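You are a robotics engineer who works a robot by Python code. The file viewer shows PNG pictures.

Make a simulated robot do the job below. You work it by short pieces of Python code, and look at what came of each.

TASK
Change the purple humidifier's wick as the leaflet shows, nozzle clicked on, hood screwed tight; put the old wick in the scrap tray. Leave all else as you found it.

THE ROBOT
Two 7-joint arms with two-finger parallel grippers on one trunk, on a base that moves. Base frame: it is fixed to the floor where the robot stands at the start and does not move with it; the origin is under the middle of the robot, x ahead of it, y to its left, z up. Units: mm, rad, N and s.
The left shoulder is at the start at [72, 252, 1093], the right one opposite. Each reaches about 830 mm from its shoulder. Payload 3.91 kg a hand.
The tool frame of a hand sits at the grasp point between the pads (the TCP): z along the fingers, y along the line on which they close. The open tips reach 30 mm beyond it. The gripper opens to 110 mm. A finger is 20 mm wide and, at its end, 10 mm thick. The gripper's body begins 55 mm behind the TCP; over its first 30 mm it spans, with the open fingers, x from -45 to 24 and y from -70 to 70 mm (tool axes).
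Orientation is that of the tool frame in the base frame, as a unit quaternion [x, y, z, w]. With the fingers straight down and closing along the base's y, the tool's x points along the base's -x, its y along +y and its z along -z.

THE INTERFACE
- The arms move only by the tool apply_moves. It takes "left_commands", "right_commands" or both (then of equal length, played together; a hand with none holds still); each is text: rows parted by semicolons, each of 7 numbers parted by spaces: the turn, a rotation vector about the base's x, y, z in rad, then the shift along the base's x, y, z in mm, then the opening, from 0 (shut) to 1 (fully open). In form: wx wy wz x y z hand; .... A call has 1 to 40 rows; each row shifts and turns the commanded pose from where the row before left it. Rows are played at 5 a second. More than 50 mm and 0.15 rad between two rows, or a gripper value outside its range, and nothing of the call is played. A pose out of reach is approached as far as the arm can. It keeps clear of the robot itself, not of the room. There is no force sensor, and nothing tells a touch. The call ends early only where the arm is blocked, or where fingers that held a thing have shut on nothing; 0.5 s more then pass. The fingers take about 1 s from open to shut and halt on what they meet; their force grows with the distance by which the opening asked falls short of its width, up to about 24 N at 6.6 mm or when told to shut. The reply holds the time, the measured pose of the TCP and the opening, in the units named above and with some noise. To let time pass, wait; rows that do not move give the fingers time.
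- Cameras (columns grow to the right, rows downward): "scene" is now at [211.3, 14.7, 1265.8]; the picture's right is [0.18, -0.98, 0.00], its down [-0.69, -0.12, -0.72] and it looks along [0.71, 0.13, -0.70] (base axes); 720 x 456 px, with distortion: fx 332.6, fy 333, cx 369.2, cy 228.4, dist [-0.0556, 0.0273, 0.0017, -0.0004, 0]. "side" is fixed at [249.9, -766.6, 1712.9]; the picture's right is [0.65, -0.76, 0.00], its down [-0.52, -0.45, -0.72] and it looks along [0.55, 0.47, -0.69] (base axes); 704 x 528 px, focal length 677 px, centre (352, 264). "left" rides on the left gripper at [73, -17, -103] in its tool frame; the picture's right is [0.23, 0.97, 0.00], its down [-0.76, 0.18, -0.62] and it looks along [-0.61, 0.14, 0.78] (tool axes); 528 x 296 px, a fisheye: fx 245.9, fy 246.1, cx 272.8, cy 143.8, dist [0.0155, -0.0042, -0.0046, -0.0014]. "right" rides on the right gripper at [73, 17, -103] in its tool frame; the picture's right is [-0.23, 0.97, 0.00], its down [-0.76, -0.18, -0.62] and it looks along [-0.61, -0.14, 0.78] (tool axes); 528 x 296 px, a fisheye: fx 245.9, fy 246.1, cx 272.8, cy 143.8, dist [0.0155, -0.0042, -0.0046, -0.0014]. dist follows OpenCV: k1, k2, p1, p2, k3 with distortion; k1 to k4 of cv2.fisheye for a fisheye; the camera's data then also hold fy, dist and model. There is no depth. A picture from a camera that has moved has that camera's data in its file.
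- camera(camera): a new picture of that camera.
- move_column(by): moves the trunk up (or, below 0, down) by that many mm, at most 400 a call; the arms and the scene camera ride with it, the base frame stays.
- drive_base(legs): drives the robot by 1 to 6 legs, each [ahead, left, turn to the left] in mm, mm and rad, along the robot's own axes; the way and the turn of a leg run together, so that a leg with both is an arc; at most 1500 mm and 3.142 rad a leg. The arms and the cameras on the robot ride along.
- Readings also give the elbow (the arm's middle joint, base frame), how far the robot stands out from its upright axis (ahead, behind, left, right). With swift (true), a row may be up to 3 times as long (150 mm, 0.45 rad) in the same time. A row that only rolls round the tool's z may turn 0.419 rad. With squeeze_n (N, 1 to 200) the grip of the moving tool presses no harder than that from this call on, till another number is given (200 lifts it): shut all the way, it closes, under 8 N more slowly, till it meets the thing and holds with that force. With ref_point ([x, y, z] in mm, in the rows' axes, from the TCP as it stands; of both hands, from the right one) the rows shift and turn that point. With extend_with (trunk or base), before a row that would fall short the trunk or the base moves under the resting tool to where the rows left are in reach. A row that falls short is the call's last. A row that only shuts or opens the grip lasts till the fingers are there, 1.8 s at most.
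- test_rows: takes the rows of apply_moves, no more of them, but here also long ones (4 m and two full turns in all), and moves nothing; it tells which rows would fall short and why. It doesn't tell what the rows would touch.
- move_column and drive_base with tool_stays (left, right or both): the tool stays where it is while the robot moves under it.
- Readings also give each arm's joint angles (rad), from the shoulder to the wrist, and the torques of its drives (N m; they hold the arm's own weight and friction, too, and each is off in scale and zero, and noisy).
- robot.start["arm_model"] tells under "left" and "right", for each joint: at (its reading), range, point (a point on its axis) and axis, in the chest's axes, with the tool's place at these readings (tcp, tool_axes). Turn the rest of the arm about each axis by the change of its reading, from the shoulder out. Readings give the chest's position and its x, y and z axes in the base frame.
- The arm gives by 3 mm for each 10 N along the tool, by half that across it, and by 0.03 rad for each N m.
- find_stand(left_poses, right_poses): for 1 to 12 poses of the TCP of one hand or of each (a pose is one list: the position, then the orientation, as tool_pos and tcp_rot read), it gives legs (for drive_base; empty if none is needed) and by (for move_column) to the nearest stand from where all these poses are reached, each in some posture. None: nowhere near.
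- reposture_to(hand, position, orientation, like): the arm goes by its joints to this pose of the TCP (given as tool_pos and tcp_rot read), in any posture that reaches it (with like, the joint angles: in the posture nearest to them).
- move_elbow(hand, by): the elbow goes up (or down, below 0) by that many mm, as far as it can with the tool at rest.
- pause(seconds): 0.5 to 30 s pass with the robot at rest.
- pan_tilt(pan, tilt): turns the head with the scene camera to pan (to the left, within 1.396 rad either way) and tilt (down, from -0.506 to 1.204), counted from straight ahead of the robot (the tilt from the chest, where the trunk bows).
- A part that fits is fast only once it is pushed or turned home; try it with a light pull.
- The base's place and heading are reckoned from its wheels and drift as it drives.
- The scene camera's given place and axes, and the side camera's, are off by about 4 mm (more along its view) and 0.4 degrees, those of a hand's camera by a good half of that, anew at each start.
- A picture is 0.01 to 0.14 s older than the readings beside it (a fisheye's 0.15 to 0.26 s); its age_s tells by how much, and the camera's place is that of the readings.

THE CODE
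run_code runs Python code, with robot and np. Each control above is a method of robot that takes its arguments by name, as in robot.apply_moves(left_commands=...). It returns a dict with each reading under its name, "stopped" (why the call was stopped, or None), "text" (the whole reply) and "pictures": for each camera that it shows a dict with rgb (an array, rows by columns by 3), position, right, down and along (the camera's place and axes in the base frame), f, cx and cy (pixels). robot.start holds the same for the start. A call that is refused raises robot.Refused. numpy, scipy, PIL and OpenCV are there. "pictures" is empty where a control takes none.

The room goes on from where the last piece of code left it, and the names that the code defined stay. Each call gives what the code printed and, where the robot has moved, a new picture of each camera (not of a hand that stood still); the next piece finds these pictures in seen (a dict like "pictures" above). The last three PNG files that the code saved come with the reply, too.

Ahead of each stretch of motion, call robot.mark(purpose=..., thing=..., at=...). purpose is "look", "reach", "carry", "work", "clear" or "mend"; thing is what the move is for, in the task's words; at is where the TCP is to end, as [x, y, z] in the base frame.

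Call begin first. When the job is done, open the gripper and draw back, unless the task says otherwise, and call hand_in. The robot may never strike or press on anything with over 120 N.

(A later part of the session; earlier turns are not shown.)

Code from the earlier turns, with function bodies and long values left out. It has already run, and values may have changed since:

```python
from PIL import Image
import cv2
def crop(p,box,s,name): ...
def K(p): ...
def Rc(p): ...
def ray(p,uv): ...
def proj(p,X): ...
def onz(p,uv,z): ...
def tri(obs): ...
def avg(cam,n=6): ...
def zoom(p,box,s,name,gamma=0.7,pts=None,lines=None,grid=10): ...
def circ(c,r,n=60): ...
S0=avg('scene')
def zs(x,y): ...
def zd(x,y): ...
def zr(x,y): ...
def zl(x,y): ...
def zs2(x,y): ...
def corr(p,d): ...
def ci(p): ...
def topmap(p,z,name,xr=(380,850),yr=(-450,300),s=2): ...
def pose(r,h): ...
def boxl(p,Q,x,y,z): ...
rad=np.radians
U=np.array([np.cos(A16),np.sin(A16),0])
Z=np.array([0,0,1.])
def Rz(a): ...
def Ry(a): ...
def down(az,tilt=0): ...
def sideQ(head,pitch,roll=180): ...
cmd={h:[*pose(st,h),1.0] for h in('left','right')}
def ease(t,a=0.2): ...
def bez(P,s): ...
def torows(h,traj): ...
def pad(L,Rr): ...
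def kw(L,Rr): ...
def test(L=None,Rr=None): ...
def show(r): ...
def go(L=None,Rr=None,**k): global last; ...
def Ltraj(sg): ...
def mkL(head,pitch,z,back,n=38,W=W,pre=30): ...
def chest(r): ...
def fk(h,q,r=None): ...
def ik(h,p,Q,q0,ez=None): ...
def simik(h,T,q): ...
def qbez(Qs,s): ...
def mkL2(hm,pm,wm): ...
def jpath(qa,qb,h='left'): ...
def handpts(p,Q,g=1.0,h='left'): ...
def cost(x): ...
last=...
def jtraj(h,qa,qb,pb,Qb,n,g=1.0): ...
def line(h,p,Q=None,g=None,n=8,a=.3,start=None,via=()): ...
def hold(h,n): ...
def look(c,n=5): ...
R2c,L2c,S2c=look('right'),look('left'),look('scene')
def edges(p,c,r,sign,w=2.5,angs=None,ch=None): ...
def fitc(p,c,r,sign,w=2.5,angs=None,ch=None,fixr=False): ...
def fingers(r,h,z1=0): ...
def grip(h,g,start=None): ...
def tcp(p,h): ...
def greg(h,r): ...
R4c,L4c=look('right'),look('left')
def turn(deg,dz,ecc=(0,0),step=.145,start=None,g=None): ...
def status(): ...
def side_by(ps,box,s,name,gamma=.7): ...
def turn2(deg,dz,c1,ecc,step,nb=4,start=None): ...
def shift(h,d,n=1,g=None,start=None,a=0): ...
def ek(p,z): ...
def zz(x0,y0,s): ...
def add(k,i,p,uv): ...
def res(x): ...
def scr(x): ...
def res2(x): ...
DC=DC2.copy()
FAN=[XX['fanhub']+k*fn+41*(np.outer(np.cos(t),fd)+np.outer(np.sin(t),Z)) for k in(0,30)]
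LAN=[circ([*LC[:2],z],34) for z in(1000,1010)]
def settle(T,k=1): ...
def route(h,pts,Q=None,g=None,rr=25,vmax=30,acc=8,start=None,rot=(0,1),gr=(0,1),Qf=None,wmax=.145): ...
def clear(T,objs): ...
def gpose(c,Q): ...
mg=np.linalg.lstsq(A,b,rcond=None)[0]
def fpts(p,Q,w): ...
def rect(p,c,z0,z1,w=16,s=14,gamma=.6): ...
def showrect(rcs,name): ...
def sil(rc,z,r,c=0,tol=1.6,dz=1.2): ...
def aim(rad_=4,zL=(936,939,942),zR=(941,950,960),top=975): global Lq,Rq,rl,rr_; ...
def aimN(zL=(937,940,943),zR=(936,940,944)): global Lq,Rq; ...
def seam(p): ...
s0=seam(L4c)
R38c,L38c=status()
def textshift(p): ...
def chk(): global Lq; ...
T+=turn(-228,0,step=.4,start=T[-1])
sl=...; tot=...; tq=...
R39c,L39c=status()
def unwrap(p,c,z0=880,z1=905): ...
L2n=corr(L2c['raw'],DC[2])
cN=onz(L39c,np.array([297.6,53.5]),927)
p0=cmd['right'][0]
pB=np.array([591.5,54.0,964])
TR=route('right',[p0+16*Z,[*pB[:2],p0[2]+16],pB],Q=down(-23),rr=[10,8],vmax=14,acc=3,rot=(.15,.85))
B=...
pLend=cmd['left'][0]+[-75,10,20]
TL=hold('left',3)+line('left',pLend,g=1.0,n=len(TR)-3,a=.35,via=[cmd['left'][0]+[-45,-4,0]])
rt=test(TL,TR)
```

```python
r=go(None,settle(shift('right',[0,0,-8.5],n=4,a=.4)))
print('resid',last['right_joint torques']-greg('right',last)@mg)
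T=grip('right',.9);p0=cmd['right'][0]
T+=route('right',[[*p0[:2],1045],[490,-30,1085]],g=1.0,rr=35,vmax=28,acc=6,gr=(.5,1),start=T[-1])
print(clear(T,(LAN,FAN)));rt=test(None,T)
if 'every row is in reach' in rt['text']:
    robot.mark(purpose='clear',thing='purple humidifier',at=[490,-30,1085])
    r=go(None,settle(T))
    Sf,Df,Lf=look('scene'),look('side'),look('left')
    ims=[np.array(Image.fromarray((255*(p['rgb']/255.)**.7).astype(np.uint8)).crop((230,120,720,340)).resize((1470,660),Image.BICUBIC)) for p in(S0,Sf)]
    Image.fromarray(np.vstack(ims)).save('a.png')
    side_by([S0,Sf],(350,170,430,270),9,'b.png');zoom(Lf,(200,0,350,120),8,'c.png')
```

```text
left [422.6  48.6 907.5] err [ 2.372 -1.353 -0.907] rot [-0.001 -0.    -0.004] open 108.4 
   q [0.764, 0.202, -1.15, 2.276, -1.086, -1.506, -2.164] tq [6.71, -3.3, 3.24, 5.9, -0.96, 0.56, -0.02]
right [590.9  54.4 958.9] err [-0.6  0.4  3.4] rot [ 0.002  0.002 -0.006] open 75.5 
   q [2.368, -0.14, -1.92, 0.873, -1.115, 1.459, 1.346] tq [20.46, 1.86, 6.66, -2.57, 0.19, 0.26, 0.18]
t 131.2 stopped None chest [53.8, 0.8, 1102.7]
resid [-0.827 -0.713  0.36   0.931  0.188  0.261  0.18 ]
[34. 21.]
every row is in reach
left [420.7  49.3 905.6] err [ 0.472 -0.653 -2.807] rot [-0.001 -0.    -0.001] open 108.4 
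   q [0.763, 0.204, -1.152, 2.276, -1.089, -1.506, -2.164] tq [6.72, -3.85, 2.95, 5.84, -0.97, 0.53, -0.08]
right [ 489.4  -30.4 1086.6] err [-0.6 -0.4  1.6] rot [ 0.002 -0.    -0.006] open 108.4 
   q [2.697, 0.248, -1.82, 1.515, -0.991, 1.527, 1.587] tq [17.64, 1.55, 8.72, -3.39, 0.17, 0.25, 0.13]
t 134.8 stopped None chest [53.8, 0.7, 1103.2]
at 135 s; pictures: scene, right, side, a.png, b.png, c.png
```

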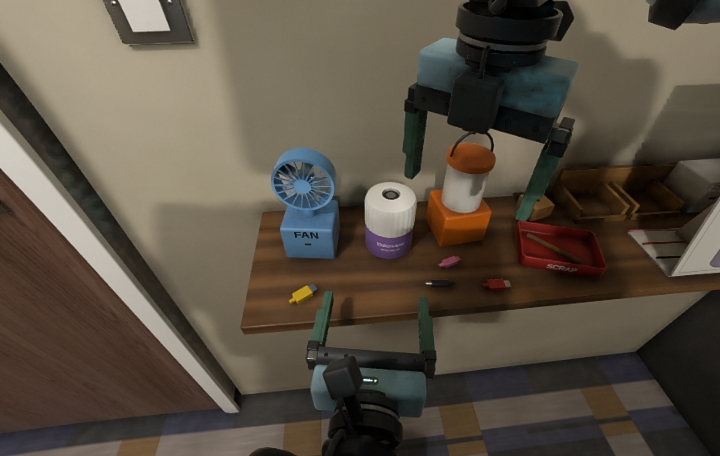

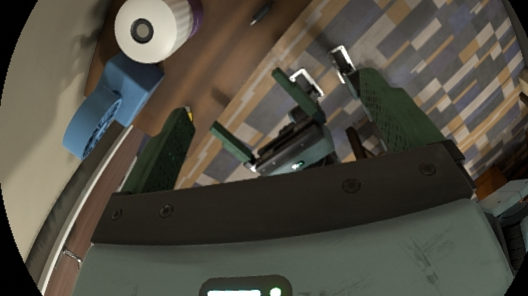

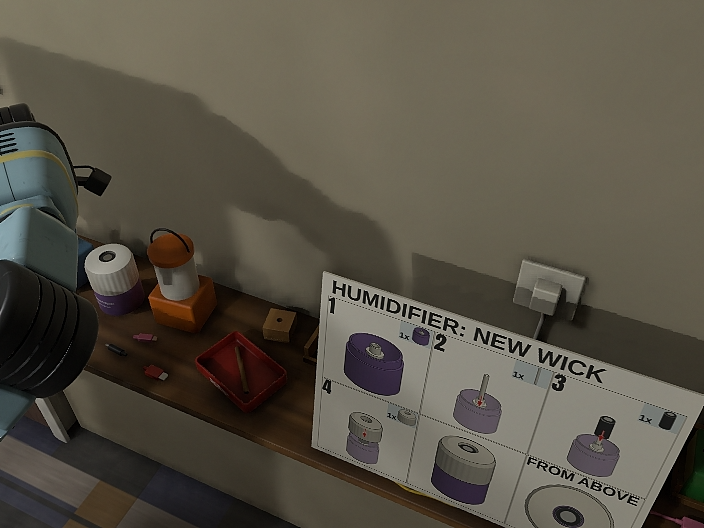

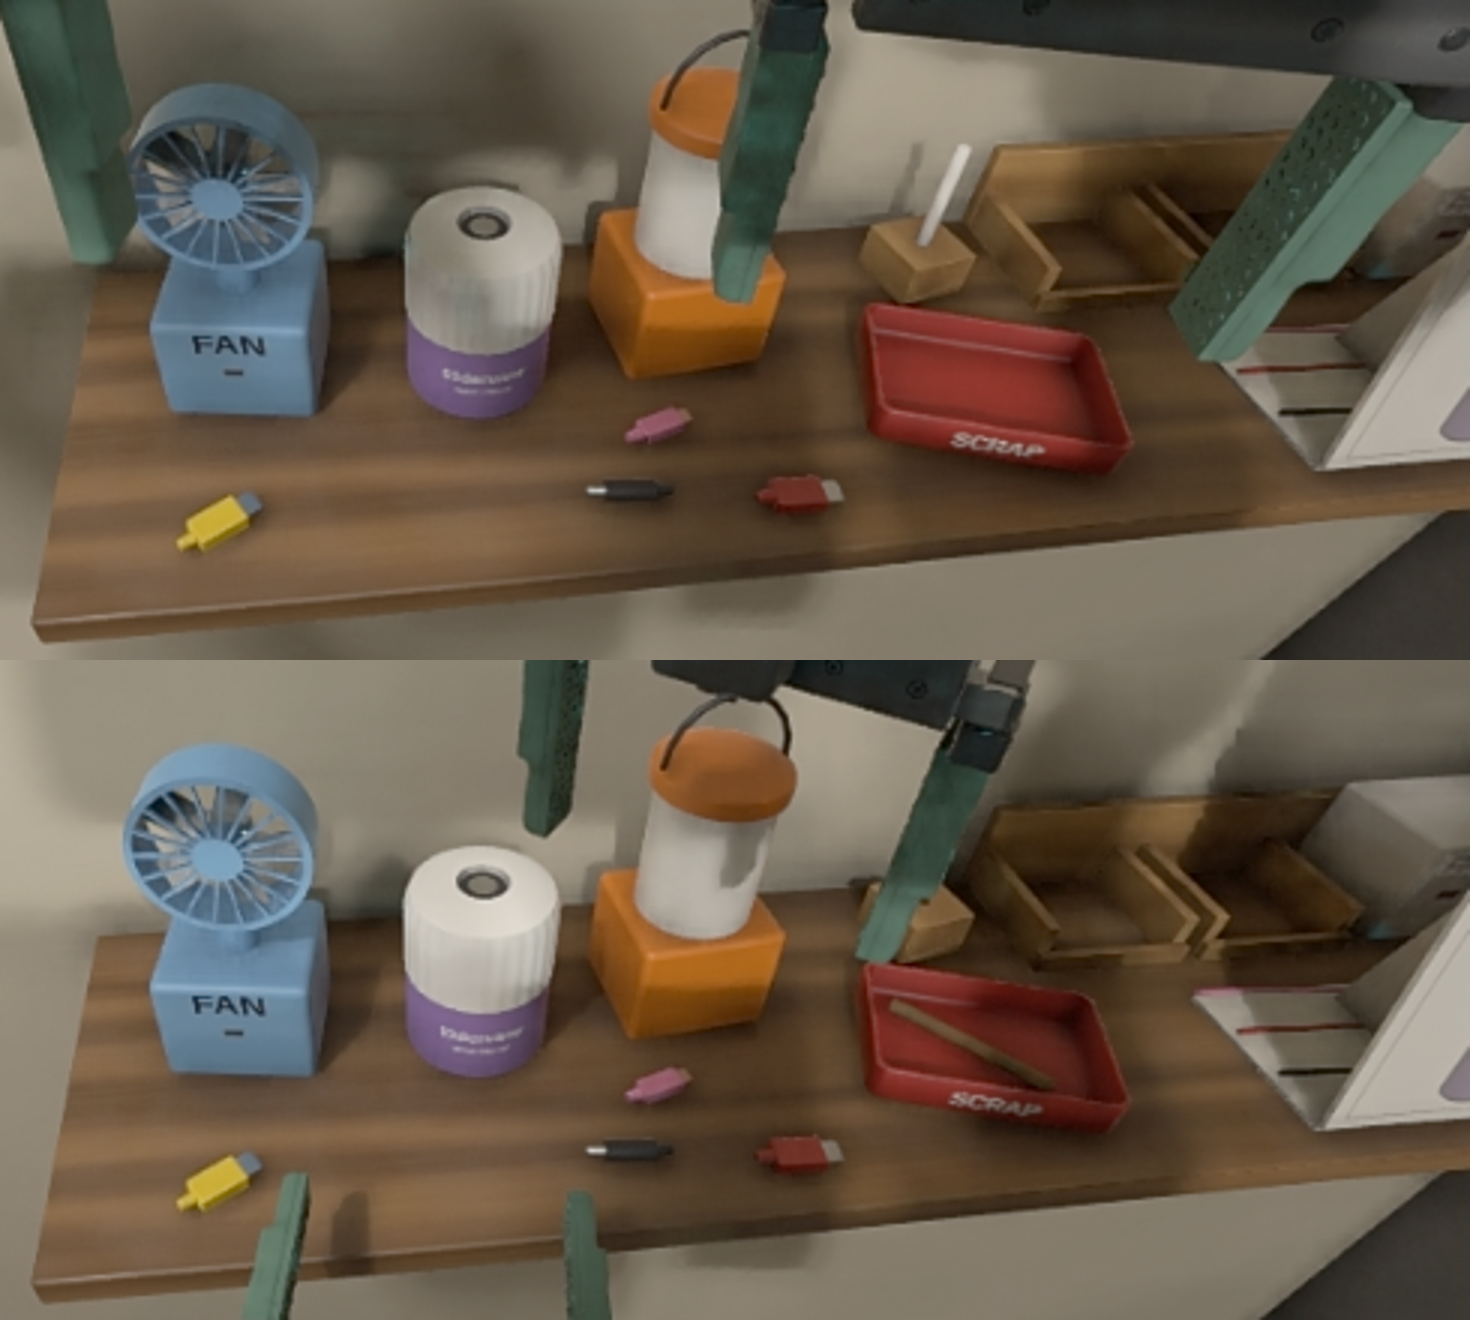

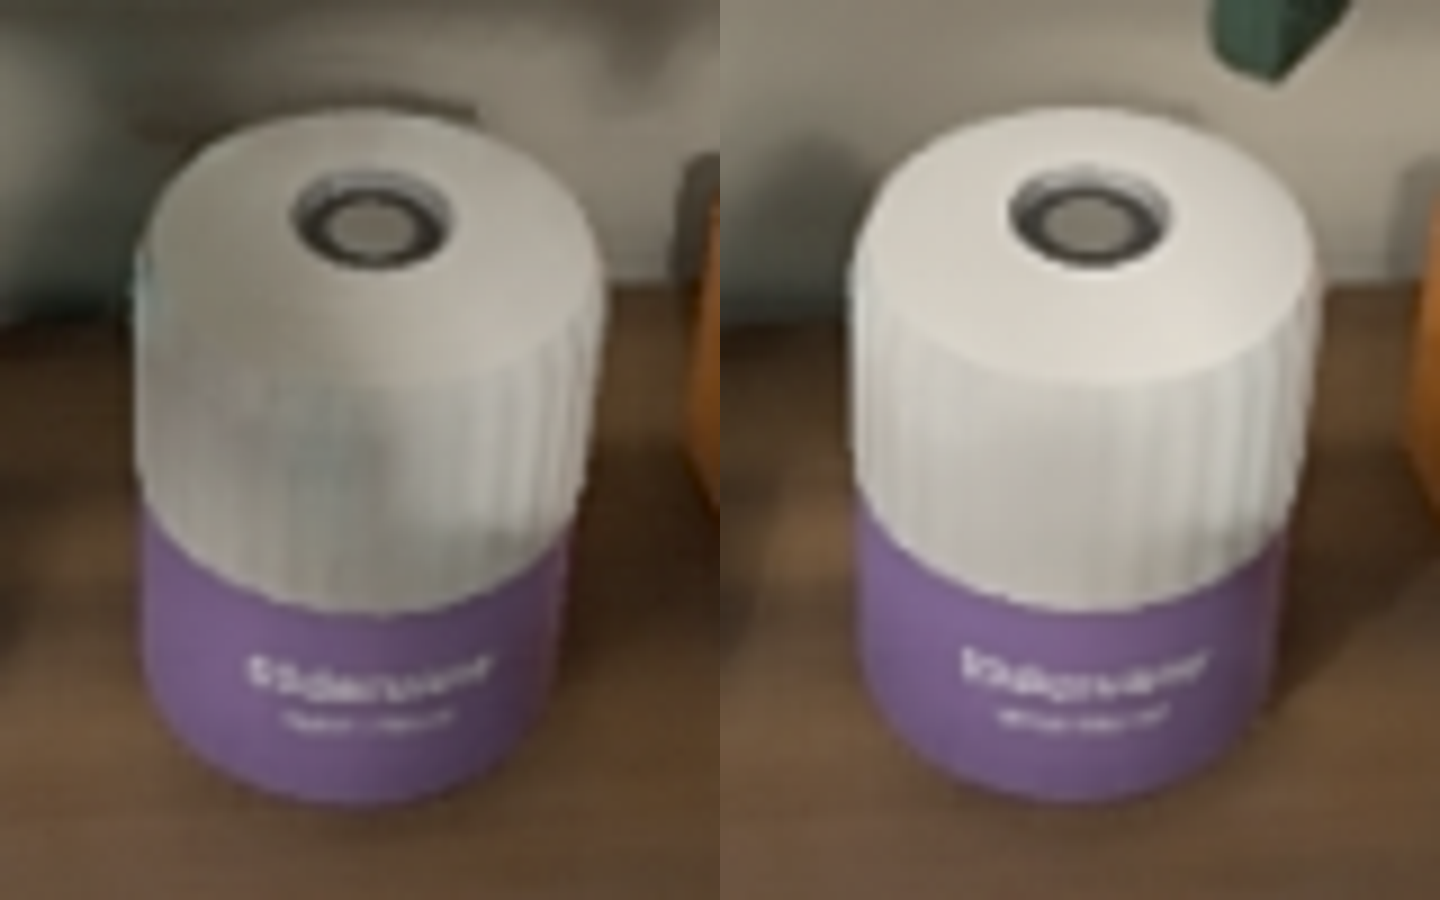

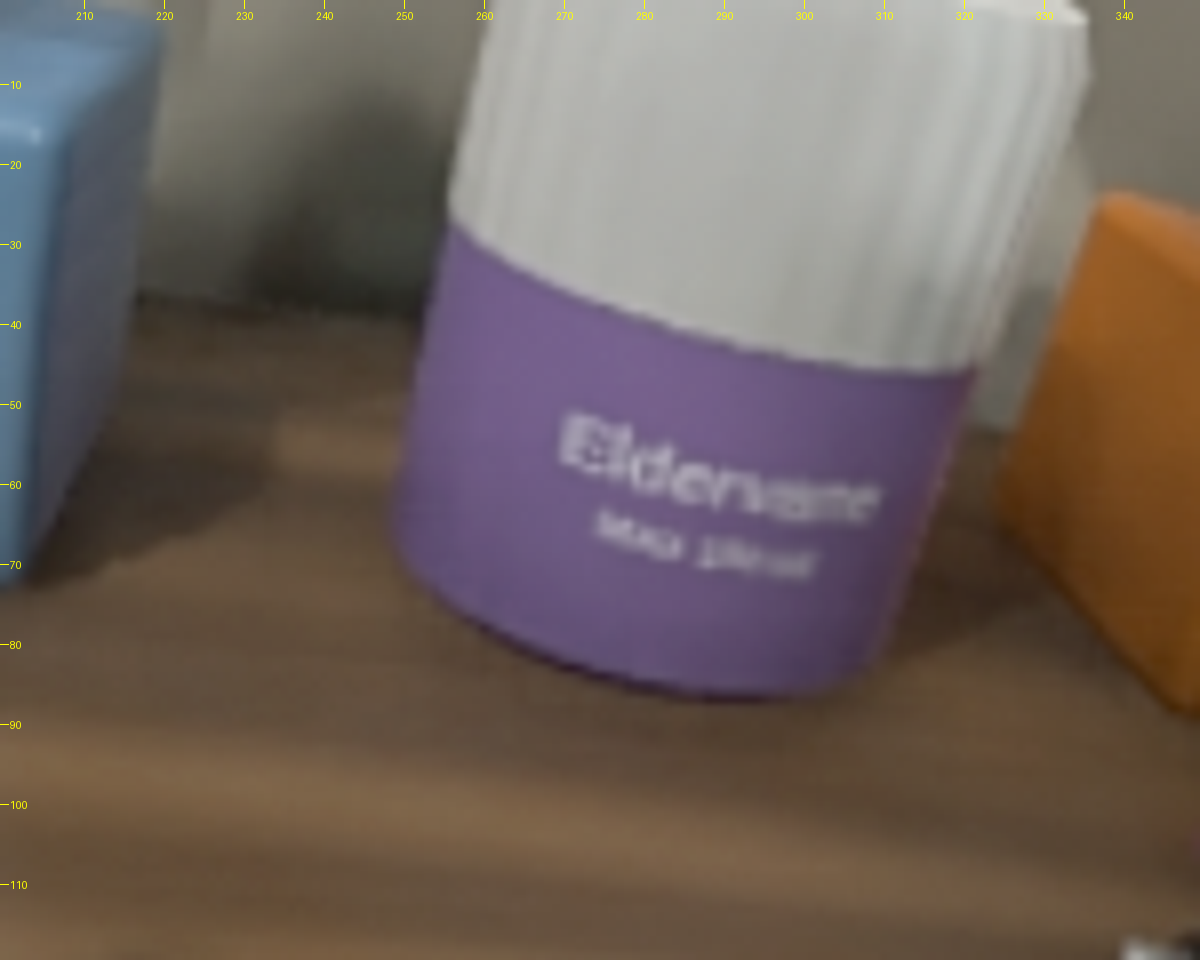

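Request:
hand_in()

```text
Handed in.
```

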